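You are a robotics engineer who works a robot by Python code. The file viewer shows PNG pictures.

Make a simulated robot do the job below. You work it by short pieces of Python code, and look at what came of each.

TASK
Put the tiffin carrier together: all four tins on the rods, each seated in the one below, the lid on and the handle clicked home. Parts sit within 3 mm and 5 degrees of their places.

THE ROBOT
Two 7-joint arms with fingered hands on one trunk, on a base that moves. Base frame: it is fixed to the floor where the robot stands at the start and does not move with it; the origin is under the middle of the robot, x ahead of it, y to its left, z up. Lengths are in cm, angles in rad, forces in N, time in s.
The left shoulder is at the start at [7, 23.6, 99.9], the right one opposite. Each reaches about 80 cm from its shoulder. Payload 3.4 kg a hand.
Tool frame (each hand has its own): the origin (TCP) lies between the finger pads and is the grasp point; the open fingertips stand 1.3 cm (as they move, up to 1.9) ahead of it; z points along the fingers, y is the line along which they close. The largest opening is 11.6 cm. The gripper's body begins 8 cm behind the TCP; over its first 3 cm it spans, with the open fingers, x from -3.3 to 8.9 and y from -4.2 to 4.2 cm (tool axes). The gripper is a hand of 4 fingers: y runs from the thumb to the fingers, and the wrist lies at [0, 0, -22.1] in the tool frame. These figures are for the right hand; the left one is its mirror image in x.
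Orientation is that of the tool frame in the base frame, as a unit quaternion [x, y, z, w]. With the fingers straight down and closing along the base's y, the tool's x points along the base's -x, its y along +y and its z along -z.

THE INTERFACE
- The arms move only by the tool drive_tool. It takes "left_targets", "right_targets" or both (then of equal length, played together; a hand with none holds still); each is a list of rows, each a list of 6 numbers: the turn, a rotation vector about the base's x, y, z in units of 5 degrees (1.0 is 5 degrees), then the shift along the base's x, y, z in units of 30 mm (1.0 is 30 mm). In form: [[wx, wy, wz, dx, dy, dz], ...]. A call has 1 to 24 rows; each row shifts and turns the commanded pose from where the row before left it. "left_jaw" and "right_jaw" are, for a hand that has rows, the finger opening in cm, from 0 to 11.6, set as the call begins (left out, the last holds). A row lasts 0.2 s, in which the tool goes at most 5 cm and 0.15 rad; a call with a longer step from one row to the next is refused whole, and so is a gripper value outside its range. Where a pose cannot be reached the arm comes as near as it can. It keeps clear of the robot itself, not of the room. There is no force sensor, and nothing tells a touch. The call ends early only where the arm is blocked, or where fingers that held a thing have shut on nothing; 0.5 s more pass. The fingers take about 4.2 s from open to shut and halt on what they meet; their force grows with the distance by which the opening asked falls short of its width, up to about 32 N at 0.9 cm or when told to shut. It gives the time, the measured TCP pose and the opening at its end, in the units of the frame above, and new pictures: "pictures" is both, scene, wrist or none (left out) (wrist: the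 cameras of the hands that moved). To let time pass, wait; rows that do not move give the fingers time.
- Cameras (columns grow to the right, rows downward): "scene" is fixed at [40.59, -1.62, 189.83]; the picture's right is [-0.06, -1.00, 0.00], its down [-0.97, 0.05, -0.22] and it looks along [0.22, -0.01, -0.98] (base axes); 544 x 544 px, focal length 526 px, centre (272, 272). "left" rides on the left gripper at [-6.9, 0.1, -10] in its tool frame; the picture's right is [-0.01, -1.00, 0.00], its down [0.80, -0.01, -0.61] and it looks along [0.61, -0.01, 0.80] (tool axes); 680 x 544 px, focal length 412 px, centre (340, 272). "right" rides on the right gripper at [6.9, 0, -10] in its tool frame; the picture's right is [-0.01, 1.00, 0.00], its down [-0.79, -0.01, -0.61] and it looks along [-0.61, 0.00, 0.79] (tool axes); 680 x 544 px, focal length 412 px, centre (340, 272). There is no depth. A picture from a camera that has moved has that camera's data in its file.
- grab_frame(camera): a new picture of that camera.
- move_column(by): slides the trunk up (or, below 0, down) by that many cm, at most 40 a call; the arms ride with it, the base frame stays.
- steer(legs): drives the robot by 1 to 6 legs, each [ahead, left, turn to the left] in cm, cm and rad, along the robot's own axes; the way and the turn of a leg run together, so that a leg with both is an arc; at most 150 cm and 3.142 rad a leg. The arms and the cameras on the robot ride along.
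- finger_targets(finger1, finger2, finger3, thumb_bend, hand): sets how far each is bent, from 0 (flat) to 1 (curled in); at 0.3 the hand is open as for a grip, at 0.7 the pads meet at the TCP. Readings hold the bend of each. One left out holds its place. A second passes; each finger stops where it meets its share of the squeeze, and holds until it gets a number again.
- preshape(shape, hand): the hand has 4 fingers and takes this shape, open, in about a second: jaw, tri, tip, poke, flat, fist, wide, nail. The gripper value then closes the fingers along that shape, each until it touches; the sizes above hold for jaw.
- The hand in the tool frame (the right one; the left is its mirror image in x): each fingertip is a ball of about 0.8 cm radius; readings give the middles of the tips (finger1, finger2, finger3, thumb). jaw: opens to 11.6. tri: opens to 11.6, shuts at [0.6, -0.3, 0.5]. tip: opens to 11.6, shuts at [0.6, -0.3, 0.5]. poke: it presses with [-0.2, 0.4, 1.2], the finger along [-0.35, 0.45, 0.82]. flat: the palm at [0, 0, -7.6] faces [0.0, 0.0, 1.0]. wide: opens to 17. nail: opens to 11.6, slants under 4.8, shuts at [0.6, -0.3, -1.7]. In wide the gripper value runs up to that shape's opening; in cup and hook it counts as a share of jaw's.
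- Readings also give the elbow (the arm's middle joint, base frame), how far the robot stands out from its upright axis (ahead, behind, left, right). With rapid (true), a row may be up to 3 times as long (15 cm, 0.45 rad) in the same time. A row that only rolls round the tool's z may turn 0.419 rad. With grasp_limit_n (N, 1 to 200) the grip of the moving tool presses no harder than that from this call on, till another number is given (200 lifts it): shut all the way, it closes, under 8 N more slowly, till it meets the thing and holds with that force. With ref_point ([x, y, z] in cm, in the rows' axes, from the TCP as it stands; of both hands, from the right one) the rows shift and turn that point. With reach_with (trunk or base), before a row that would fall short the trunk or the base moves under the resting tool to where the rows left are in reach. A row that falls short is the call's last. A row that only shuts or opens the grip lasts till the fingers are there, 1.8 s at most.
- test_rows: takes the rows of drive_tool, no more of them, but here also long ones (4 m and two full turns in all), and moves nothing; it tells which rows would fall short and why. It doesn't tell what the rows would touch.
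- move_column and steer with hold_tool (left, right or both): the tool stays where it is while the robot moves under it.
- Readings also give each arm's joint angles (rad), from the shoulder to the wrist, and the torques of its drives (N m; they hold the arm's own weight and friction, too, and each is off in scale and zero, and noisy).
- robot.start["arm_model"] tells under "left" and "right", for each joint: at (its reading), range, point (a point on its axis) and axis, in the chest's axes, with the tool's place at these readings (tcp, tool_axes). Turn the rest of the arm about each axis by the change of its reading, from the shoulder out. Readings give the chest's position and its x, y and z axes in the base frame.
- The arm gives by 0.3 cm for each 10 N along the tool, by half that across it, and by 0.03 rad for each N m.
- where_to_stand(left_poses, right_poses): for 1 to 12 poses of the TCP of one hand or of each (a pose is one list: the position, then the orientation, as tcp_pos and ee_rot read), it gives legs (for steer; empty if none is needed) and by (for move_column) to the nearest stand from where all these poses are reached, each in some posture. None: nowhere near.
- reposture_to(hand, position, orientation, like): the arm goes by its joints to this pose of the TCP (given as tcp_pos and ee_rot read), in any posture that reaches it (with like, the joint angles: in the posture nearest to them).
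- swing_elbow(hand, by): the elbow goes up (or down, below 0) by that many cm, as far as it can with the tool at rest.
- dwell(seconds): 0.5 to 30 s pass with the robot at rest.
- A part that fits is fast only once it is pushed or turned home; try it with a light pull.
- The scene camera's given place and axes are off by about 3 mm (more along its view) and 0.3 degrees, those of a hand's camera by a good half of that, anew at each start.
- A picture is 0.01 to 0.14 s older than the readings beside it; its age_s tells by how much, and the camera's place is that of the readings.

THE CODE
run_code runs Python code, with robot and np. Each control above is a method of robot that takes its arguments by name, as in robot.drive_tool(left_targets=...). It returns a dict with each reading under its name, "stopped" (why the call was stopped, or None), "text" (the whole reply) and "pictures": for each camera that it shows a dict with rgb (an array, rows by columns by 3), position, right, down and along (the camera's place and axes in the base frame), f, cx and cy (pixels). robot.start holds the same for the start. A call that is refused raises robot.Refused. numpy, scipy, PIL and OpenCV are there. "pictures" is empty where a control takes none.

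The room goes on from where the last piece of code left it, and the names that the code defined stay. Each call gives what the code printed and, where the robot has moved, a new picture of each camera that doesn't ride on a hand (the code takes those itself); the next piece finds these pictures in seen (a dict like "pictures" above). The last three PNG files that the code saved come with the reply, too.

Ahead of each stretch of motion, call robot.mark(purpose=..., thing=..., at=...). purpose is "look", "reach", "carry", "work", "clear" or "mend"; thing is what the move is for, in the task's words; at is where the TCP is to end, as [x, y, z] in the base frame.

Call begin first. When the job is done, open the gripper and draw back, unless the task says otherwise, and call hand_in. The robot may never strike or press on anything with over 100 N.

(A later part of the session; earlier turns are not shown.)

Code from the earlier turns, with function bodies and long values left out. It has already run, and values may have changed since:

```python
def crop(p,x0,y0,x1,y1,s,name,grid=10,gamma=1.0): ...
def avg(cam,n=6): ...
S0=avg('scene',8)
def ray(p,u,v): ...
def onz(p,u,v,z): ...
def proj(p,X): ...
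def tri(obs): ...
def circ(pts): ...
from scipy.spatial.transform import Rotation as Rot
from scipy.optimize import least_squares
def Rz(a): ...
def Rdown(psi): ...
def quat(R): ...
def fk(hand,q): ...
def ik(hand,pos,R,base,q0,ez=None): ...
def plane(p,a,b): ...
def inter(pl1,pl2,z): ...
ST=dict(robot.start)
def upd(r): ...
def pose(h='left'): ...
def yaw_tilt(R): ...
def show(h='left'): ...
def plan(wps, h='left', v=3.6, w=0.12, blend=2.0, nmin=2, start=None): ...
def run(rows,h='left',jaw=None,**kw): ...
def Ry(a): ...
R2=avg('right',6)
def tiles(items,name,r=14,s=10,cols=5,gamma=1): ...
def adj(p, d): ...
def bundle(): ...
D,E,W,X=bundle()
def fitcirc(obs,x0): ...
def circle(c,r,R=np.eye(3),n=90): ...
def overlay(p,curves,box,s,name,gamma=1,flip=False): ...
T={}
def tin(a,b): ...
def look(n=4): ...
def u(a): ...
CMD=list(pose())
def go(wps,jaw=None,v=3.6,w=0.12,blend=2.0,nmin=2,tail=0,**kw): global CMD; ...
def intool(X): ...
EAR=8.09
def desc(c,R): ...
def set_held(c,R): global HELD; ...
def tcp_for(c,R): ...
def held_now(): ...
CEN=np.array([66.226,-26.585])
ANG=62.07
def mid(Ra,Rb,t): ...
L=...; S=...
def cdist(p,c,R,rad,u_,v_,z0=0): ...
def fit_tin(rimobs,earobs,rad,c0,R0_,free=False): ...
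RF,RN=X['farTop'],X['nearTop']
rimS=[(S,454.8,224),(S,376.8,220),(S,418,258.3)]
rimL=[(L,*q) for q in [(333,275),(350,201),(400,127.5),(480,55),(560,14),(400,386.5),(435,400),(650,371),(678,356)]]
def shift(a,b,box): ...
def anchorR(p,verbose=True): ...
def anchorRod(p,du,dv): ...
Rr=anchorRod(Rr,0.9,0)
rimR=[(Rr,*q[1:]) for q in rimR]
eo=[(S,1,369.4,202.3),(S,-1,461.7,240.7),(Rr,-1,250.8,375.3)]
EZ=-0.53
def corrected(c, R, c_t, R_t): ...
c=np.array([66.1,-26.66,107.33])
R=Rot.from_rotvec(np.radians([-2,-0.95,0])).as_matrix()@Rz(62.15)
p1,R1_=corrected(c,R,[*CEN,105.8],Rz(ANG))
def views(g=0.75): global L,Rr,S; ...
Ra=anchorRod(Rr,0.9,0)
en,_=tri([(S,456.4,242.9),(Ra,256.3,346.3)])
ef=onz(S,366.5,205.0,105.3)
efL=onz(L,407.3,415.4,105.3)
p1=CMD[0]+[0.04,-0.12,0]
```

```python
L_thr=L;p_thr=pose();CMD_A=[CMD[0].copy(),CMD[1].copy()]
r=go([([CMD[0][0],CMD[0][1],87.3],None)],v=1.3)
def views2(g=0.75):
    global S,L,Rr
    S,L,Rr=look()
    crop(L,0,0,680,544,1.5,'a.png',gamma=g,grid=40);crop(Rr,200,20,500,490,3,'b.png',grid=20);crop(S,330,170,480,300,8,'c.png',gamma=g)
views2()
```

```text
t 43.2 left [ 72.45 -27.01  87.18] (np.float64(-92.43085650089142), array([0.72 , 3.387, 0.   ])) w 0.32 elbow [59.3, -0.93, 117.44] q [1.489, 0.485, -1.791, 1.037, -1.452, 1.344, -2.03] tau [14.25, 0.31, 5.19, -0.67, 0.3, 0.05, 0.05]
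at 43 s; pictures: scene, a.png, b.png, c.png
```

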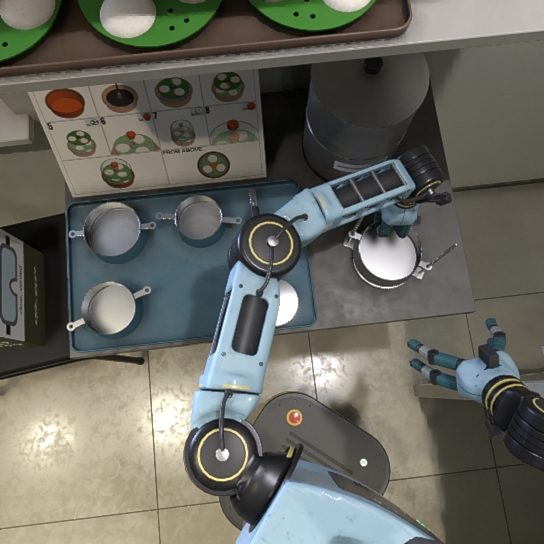

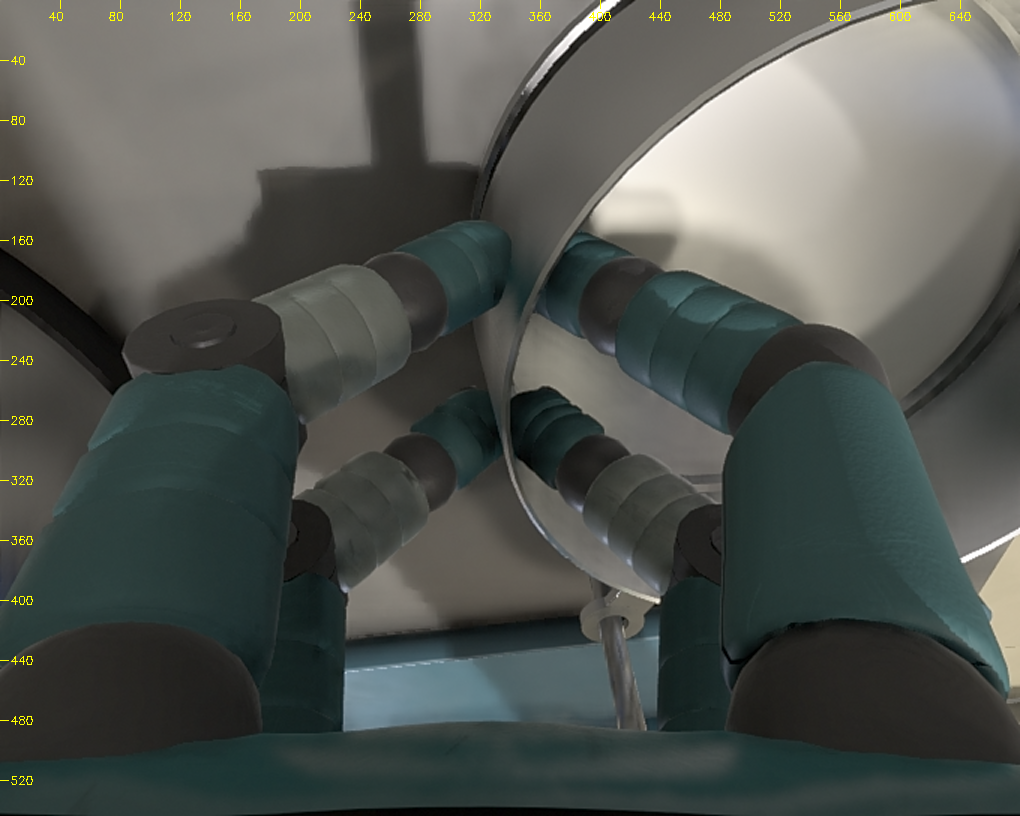

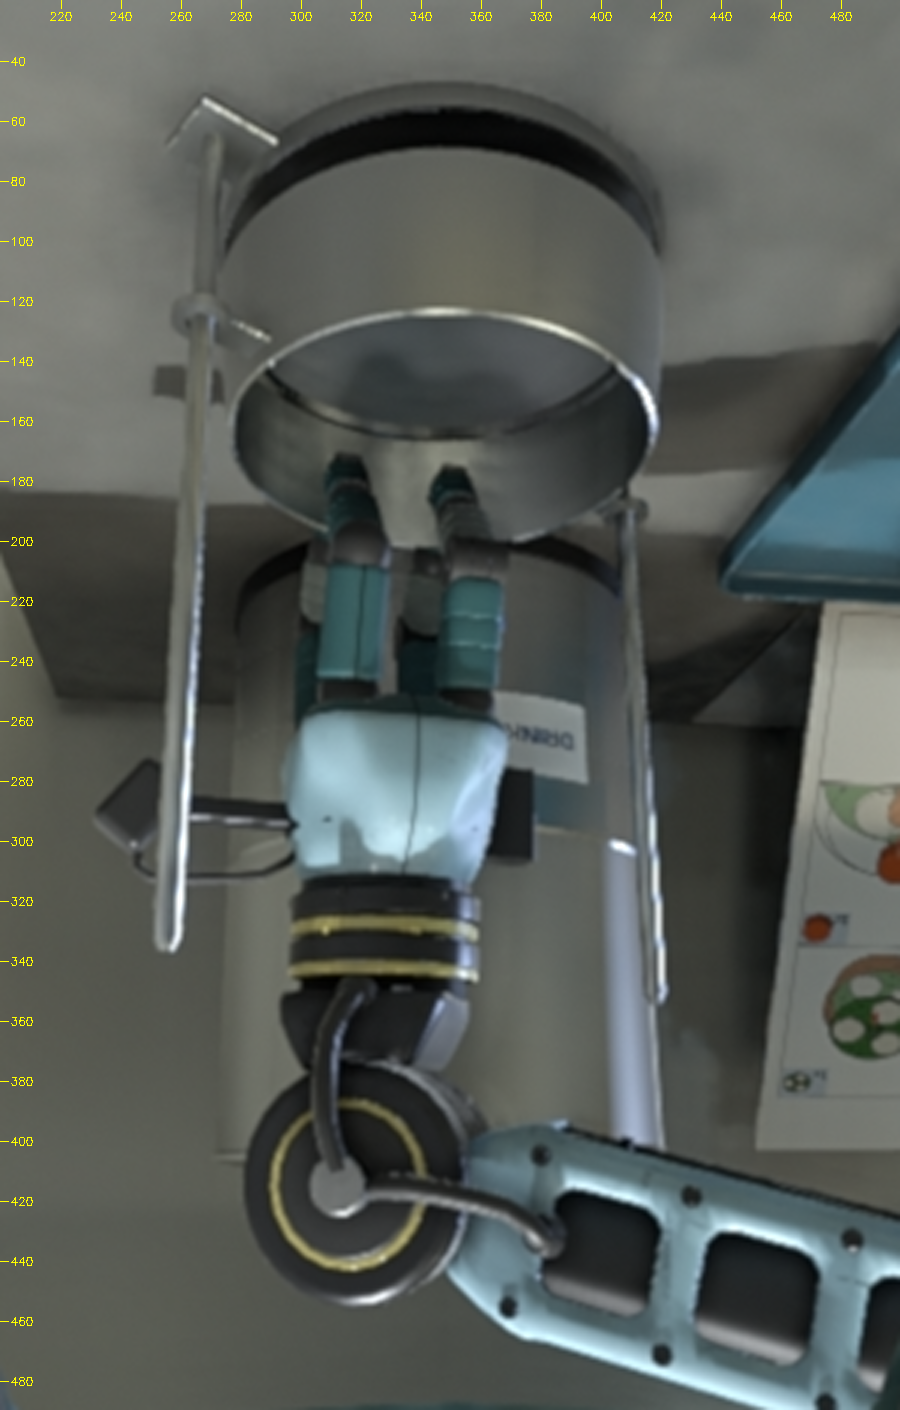

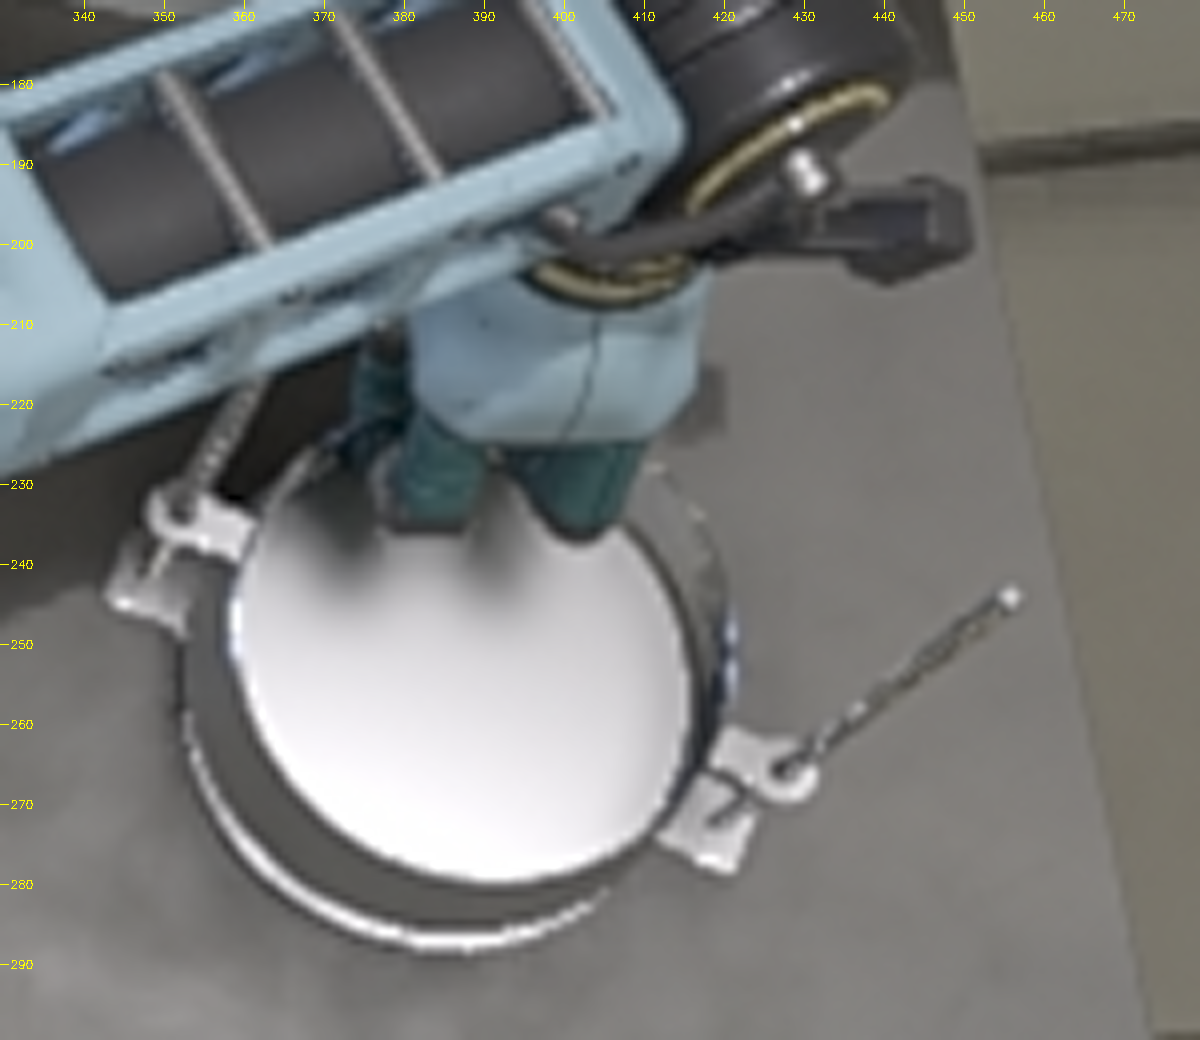

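```python
r=go([(CMD[0]+[0,0,-1.35],None)],v=0.5)
views2()
```

```text
t 44.8 left [ 72.56 -26.89  86.09] (np.float64(-92.43085650089142), array([0.72 , 3.387, 0.   ])) w 0.32 elbow [59.17, -1.76, 116.55] q [1.463, 0.469, -1.794, 1.009, -1.459, 1.321, -2.04] tau [13.94, -0.41, 5.32, -0.71, 0.37, 0.05, 0.02]
at 45 s; pictures: scene, a.png, b.png, c.png
```

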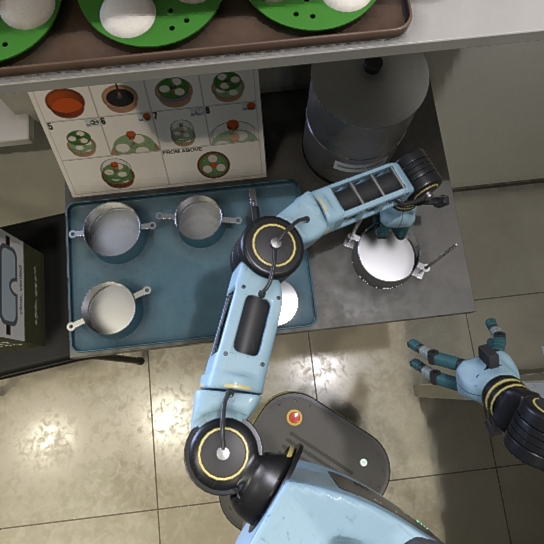

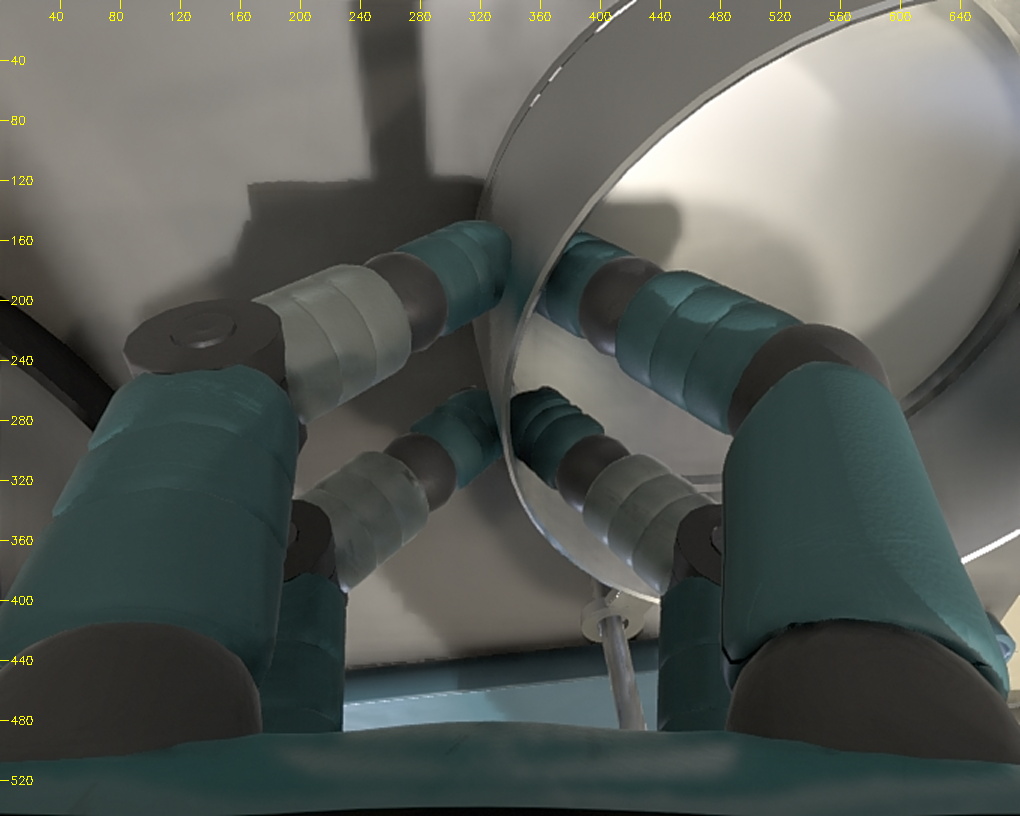

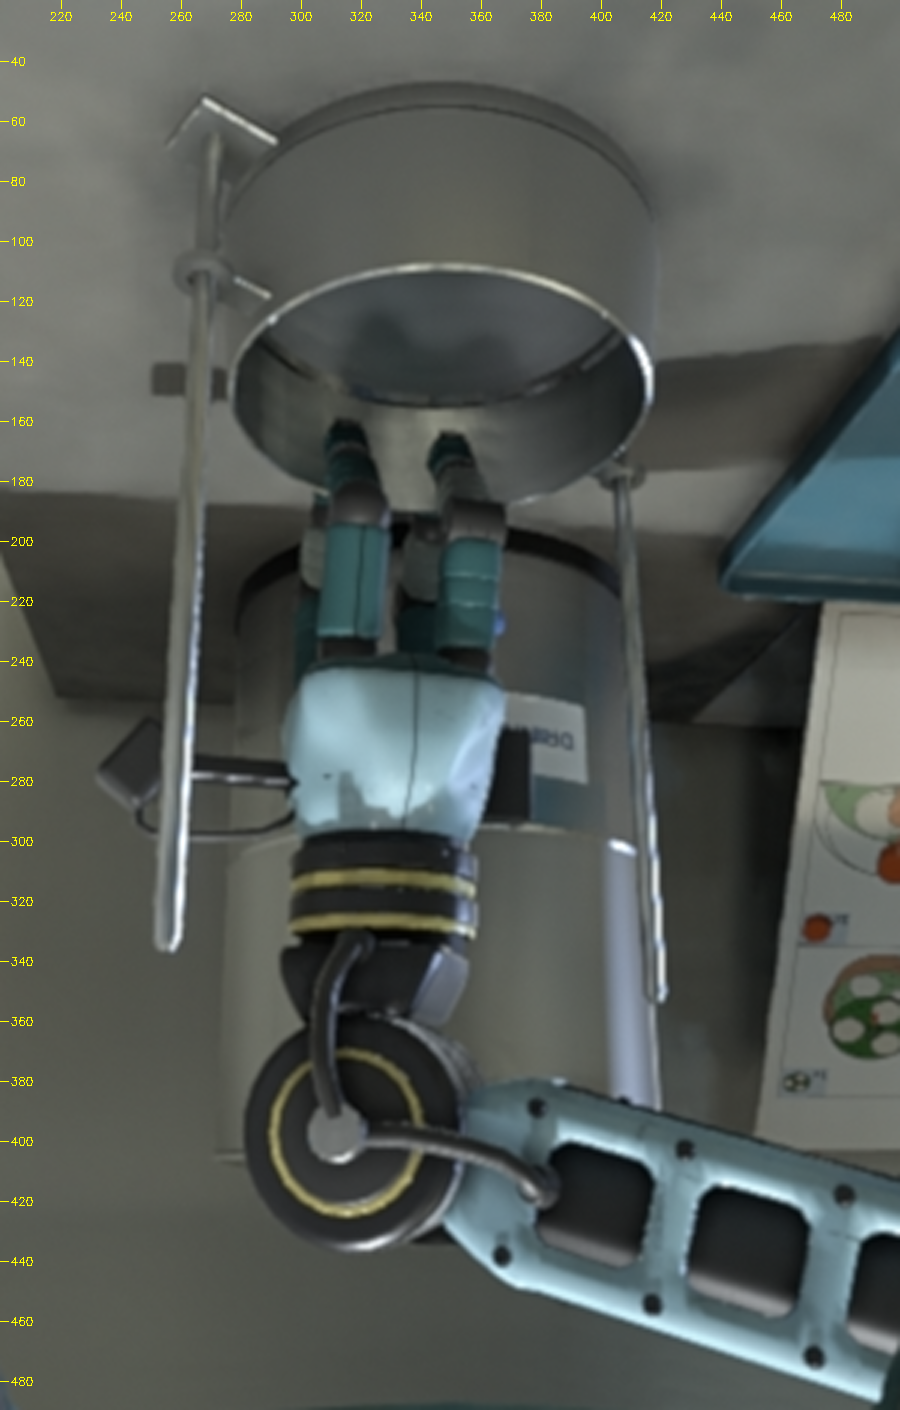

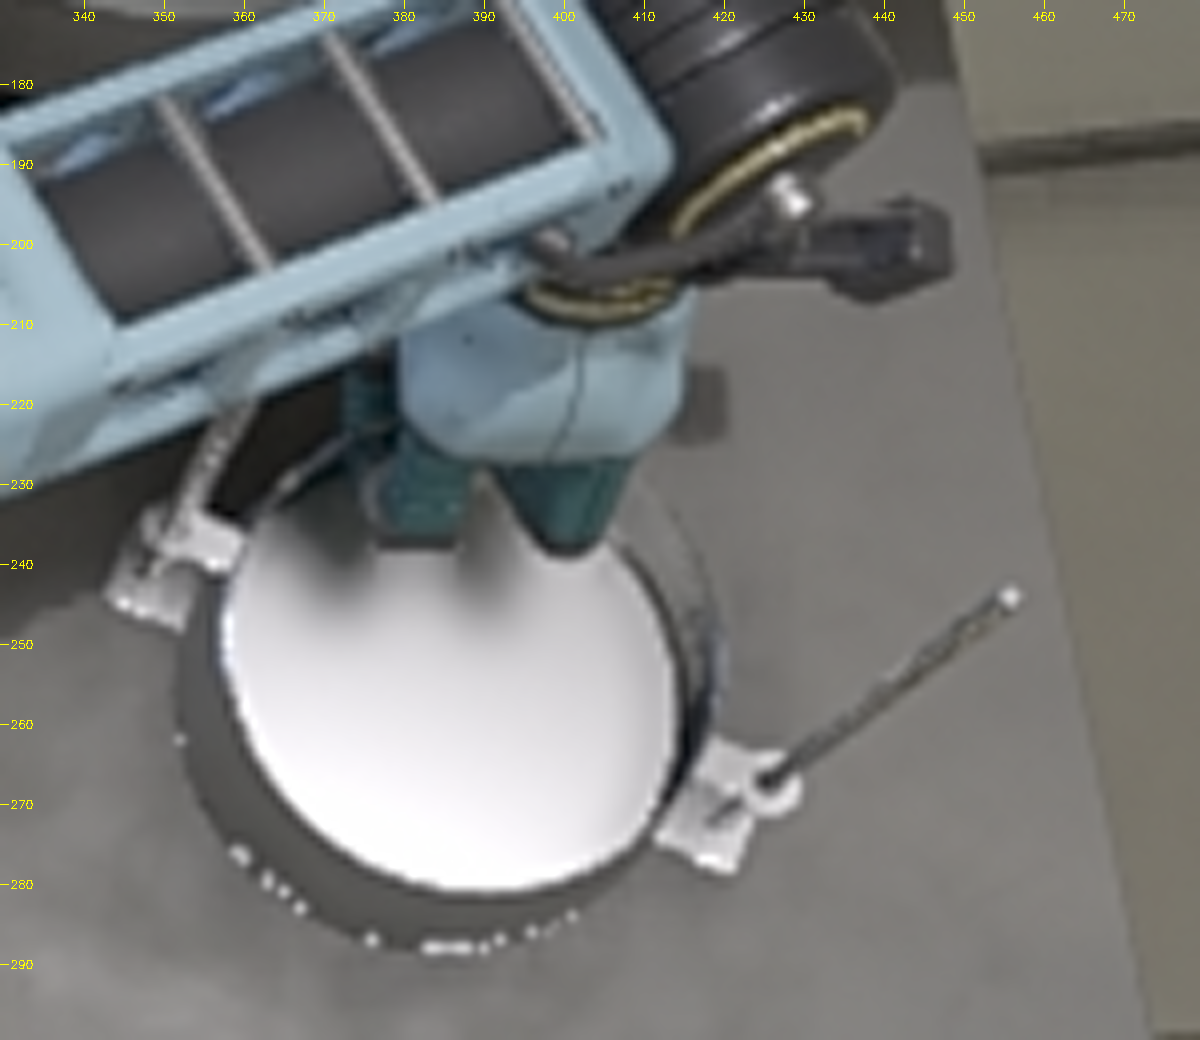

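```python
o,d=ray(W['R2'],451,402);print('card top',o+d*(-2.3-o[1])/d[1])
robot.mark(purpose='clear',thing='largest tin',at=[72.4,-27,108])
r=run([[0]*6],jaw=3.6)
r=go([([72.4,-27,108],None)],v=3.6)
S,L,Rr=look();crop(Rr,200,20,500,370,4,'b.png',grid=20)
tiles([(S,72.2,233.6),(S,151.7,225),(S,366.9,205.8),(S,455.9,244.2)],'c.png',cols=4,r=24,s=8)
```

```text
card top [ 99.799  -2.3   108.245]
t 46.0 left [ 72.44 -27.02  85.99] (np.float64(-92.51363662450373), array([ 0.726,  3.551, -0.   ])) w 3.7 elbow [59.25, -1.72, 116.56] q [1.463, 0.468, -1.792, 1.004, -1.456, 1.325, -2.044] tau [13.4, 0.36, 4.41, -1.16, 0.12, 0.04, 0.03]
t 48.4 left [ 72.35 -27.1  108.08] (np.float64(-92.51363662450373), array([ 0.726,  3.551, -0.   ])) w 3.69 elbow [58.51, -0.64, 126.24] q [1.836, 0.485, -1.693, 1.025, -1.321, 1.728, -2.025] tau [13.37, -1.01, 4.89, -1.46, 0.1, 0.04, -0.01]
at 48 s; pictures: scene, b.png, c.png
```

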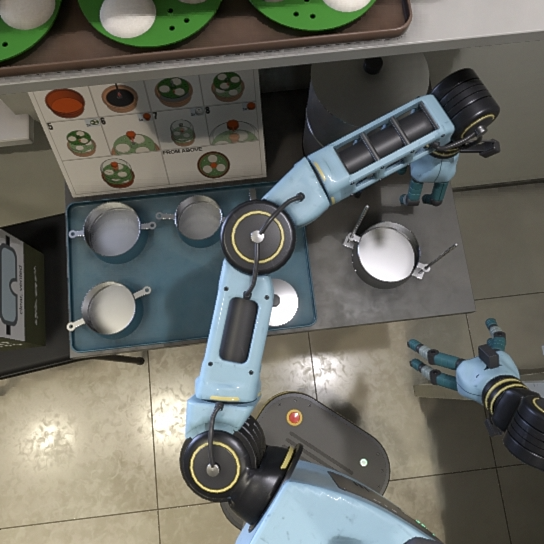

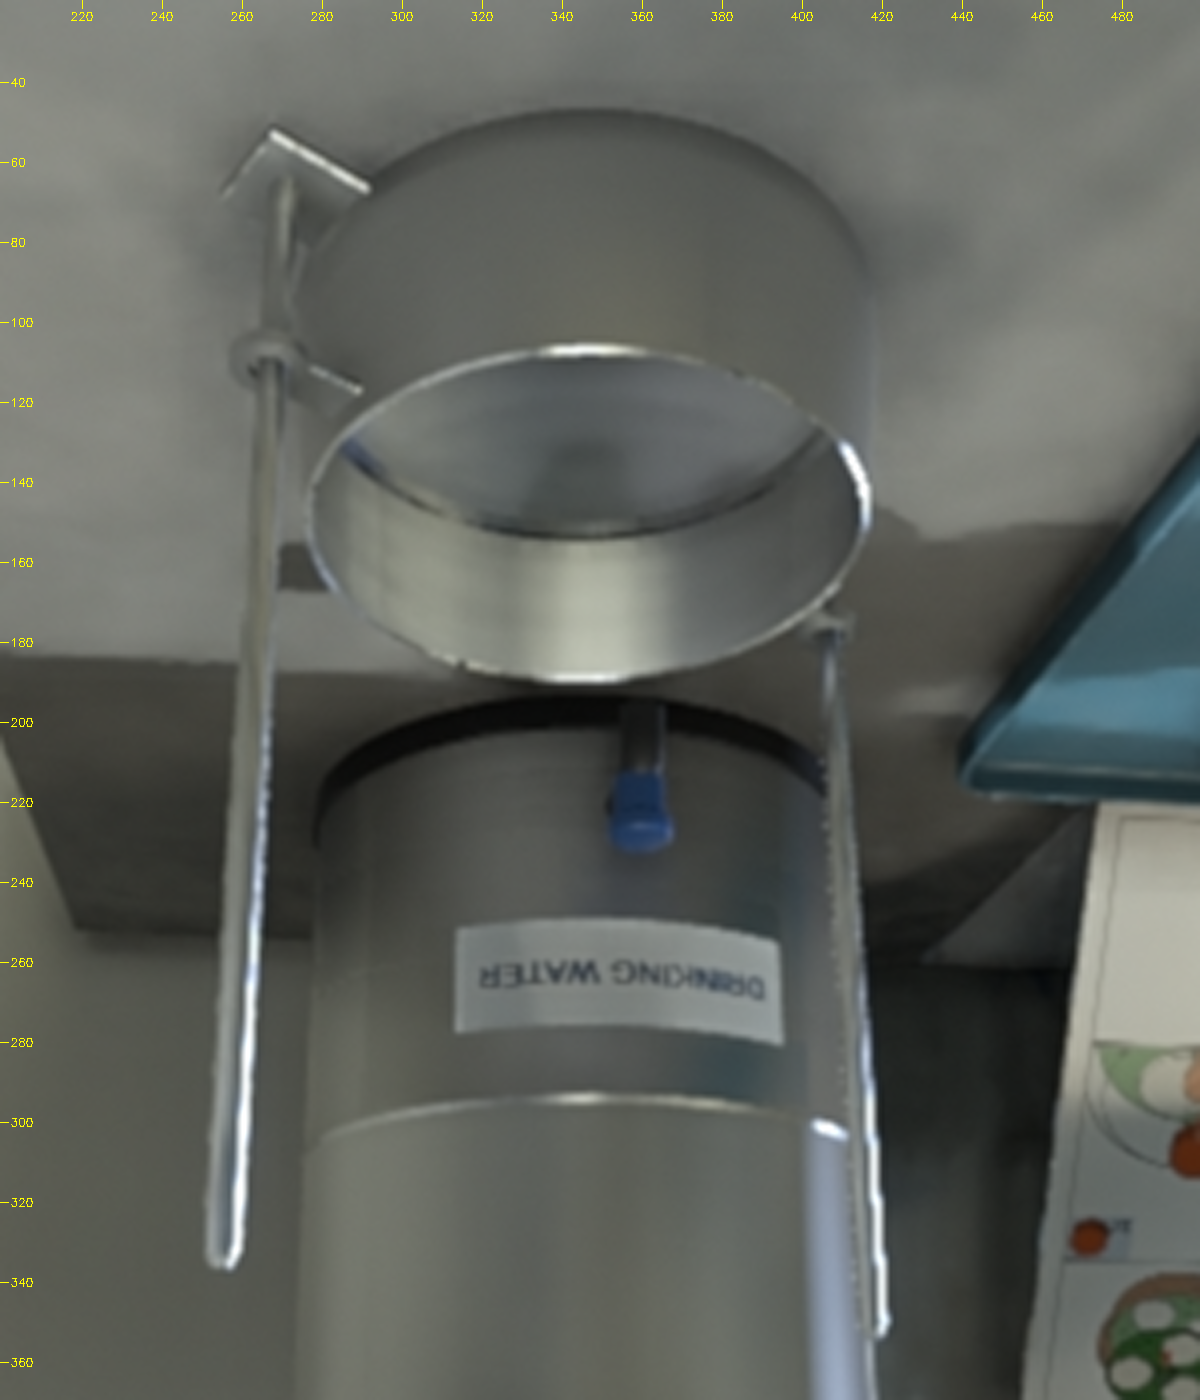

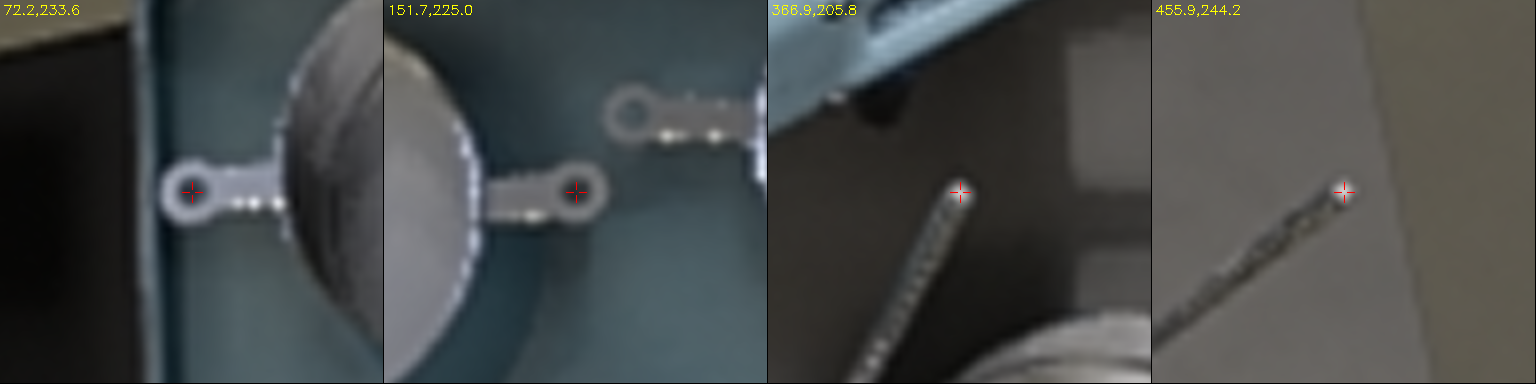

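```python
c,a=T['B'];th=a-63;g=np.r_[c[:2],85.95]+5.62*u(th);print(g,th-90)
Rg=Rdown(th-90)
wps=[([72.4,-11,107.6],mid(CMD[1],Rg,.25)),([g[0]-0.4,g[1]-2,93.5],Rg),([g[0],g[1],90.3],None)]
rows=plan(wps+[(g,None)],start=CMD,v=4.2);print(len(rows));t=robot.test_rows(left_targets=rows)['text'];print(t)
if 'fall short' not in t:
    robot.mark(purpose='reach',thing='second tin',at=g.tolist())
    r=go(wps,v=4.2)
    S,L,Rr=look();overlay(L,[circle([*c[:2],87.42],5.83)],(0,0,680,544),2,'a.png')
```

```text
[78.888 31.948 85.95 ] -59.78252873461332
18
every row is in reach
left fingertips at the last pose, as now bent (base frame): [[82.1, 31.7, 85.6], [80.2, 34.9, 85.6], [75.7, 32.3, 85.6], [77.6, 29.1, 85.6]]
t 53.1 left [78.8  31.88 90.37] (np.float64(-59.74564209199171), array([0.015, 0.256, 0.   ])) w 3.69 elbow [49.27, 26.94, 118.96] q [1.714, 1.641, -1.967, 0.97, -1.433, 1.358, -2.681] tau [2.8, -2.0, 4.54, -0.63, 0.03, -0.02, 0.15]
at 53 s; pictures: scene, a.png
```

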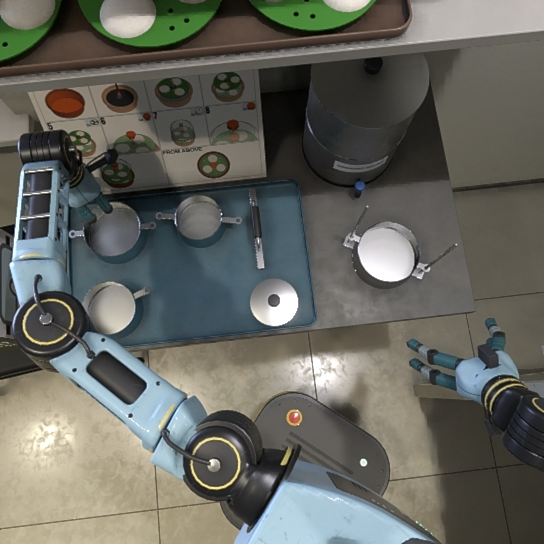

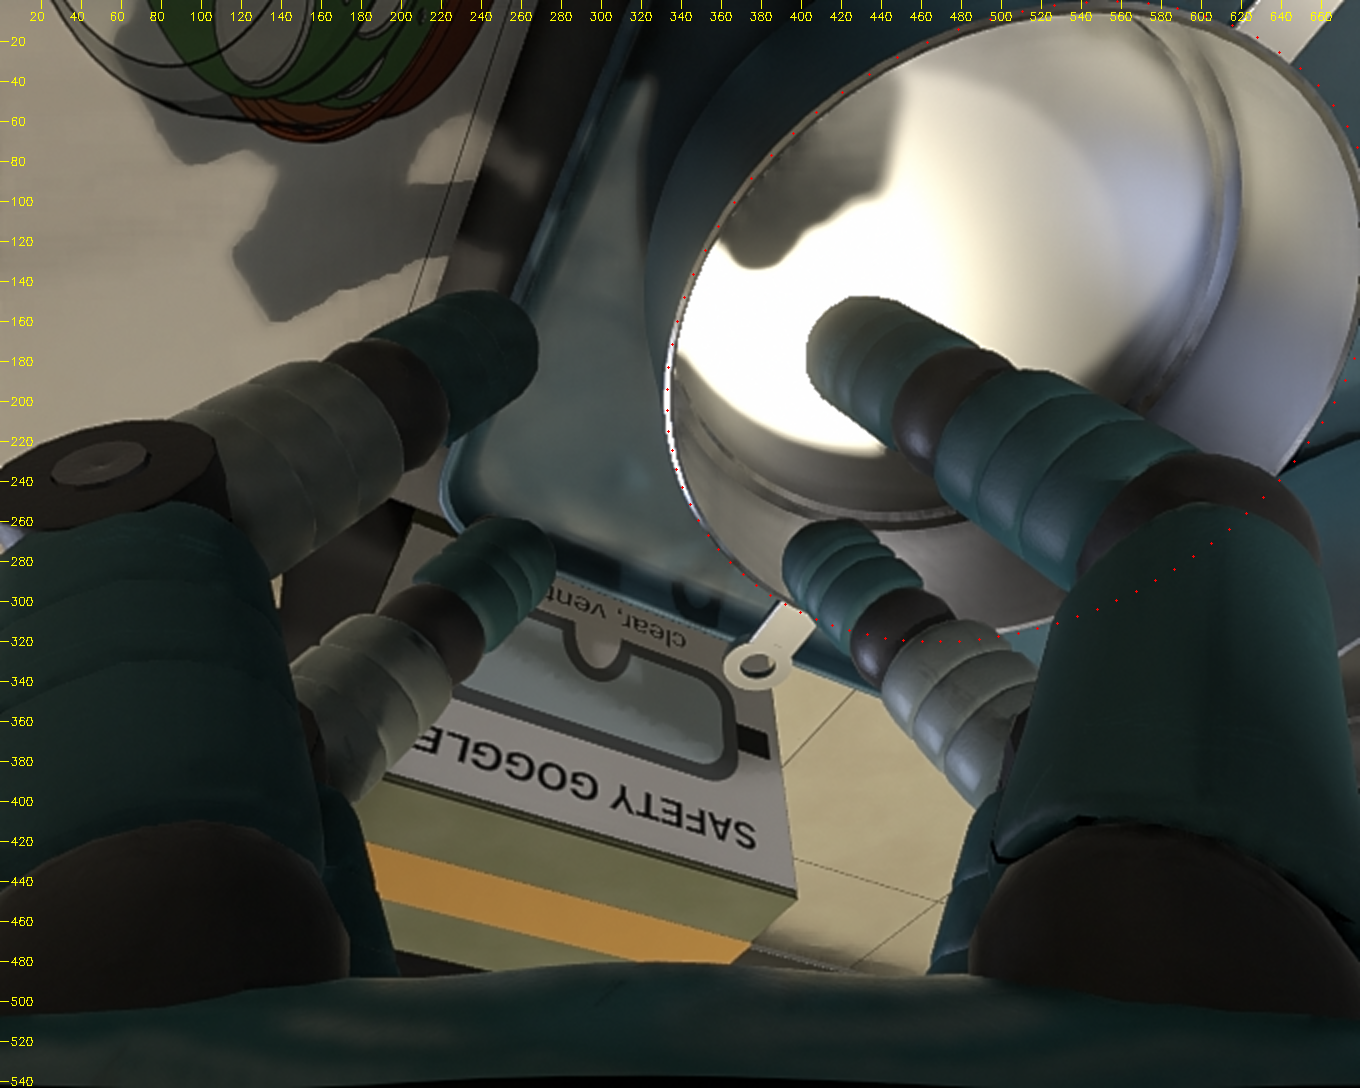

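```python
def ring(p,u0,v0,rad,search=3.0):
    # centre of a bright ring with a darker hole
    from scipy.ndimage import map_coordinates
    G=p['rgb'].mean(2).astype(float);a=np.linspace(0,2*np.pi,32,endpoint=False);best=(-1e9,0,0)
    dd=np.arange(-search,search+.01,0.1);UU,VV=np.meshgrid(u0+dd,v0+dd)
    def m(k): return map_coordinates(G,[VV[...,None]+k*rad*np.sin(a),UU[...,None]+k*rad*np.cos(a)],order=1)
    sc=(m(0.62)-m(0.25)).mean(-1)+np.sort(m(0.82)-m(1.2),-1)[...,8:].mean(-1)
    i=np.unravel_index(sc.argmax(),sc.shape);return round(UU[i],2),round(VV[i],2),round(sc[i],1)
r=go([(g,None)],v=2)
S=adj(avg('scene',3),D['S']);q=ring(S,151.7,225,4.1);print(q,ring(S0,151.7,225,4.1))
if np.hypot(q[0]-151.7,q[1]-225)<1 and q[2]>30:
    r=run([[0]*6],jaw=0);print(ST['left_fingertips'])
S,L,Rr=look();crop(L,0,0,680,544,2,'a.png',grid=20)
```

```text
t 54.7 left [78.97 31.85 86.03] (np.float64(-59.74564209199171), array([0.015, 0.256, 0.   ])) w 3.69 elbow [50.6, 25.84, 118.56] q [1.592, 1.56, -2.077, 0.888, -1.248, 1.203, -2.733] tau [3.8, -0.22, 3.9, -1.74, 0.11, 0.0, 0.1]
(np.float64(151.7), np.float64(224.9), np.float64(51.5)) (np.float64(151.7), np.float64(225.0), np.float64(93.2))
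t 57.3 left [78.97 31.87 86.  ] (np.float64(-59.74564209199171), array([0.015, 0.256, 0.   ])) w 0.48 elbow [50.6, 25.84, 118.56] q [1.592, 1.562, -2.077, 0.89, -1.251, 1.201, -2.73] tau [4.81, 0.34, 4.37, -1.58, 0.12, 0.01, 0.07]
[[-1.92, 0.39, 0.3], [1.84, 0.68, 0.3], [1.94, -0.7, 0.4], [-1.77, -0.81, 0.32]]
at 57 s; pictures: scene, a.png
```

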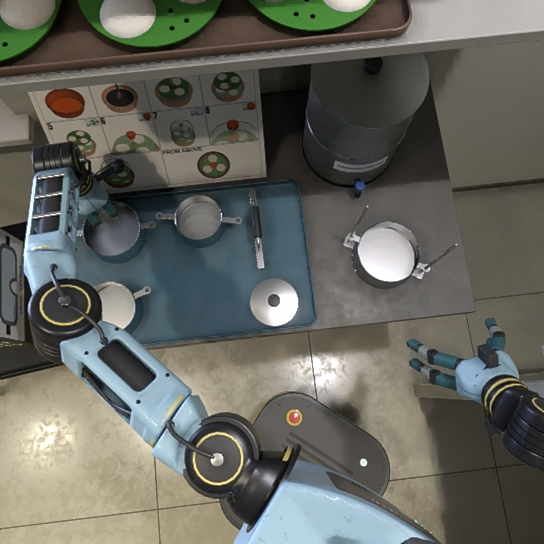

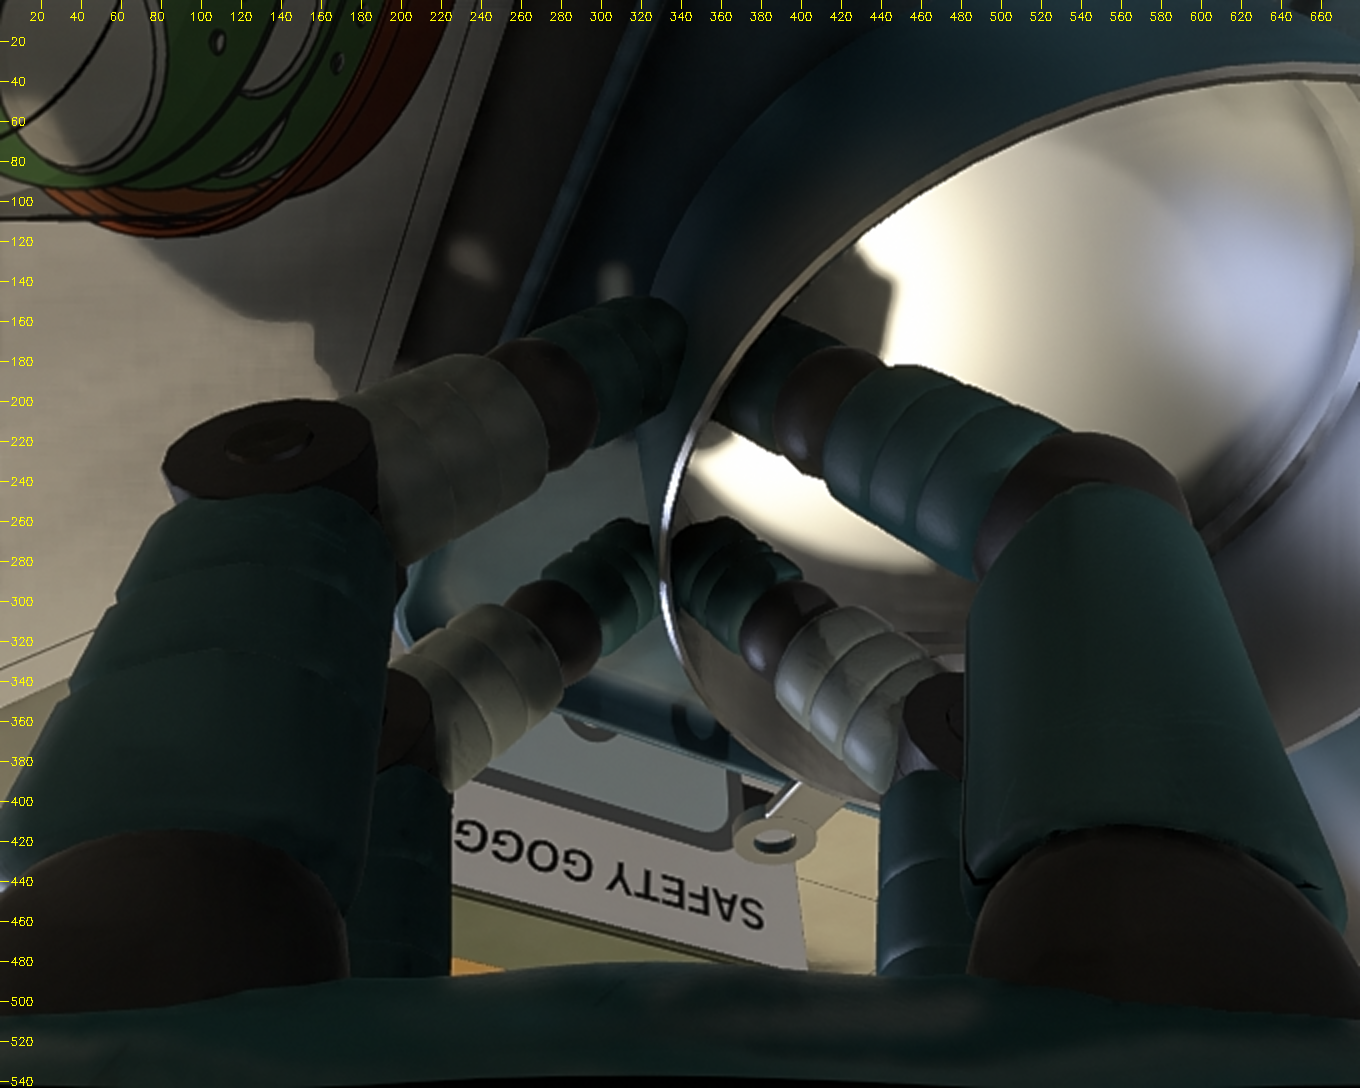

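```python
print(ST['chest position'])
def tilt(rx,ry): return Rot.from_rotvec(np.radians([rx,ry,0])).as_matrix()
R1_=tilt(0.6,2.8)@Rdown(ANG-154.2);p1=np.array([CEN[0]+5.7,CEN[1]-0.3,105.7])
wps=[(CMD[0]+[0,0,2],None),(CMD[0]+[-1,-1,8.5],mid(CMD[1],R1_,0.05)),([72,-7,110.5],mid(CMD[1],R1_,0.7)),([p1[0],p1[1],110.5],R1_),(p1,None)]
rows=plan(wps,start=CMD,v=3.9,blend=1.5);print(len(rows));t=robot.test_rows(left_targets=rows[:24])['text'];print(t)
print(CMD[0]+np.cumsum(np.array(rows)[:,3:]*3,0))
if 'fall short' not in t and len(rows)<=24:
    robot.mark(purpose='carry',thing='second tin',at=[p1[0],p1[1],90.5])
    r=go(wps,v=3.9,blend=1.5);print(ST['chest position'])
    S,L,Rr=look();crop(L,0,0,680,544,2,'a.png',grid=20);crop(Rr,220,260,460,420,7,'b.png');crop(S,350,180,480,280,10,'c.png',gamma=.75)
```

```text
[13.47, -10.0, 119.73]
21
every row is in reach
left fingertips at the last pose, as now bent (base frame): [[72.2, -28.8, 105.4], [72.5, -25.0, 105.4], [71.2, -24.9, 105.4], [71.0, -28.6, 105.5]]
[[ 78.828  31.889  87.487]
 [ 78.488  31.547  90.525]
 [ 77.915  30.57   93.99 ]
 [ 77.363  27.561  95.88 ]
 [ 76.816  24.041  97.371]
 [ 76.27   20.518  98.861]
 [ 75.723  16.995 100.351]
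 [ 75.176  13.472 101.841]
 [ 74.63    9.949 103.331]
 [ 74.083   6.426 104.821]
 [ 73.537   2.904 106.311]
 [ 72.99   -0.619 107.801]
 [ 72.445  -4.143 109.287]
 [ 72.039  -7.756 110.383]
 [ 71.983 -11.593 110.5  ]
 [ 71.969 -15.457 110.5  ]
 [ 71.954 -19.321 110.5  ]
 [ 71.94  -23.181 110.497]
 [ 71.928 -26.364 109.815]
 [ 71.926 -26.877 107.238]
 [ 71.926 -26.885 105.7  ]]
t 62.7 left [ 71.8  -27.1  105.82] (np.float64(-92.10682095084981), array([ 0.54 ,  2.907, -0.   ])) w 0.5 elbow [59.21, -0.19, 124.58] q [1.773, 0.531, -1.641, 1.122, -1.388, 1.698, -1.963] tau [13.65, -0.35, 5.47, -1.15, 0.18, -0.02, 0.05]
[13.56, -10.28, 119.8]
at 63 s; pictures: scene, a.png, b.png, c.png
```

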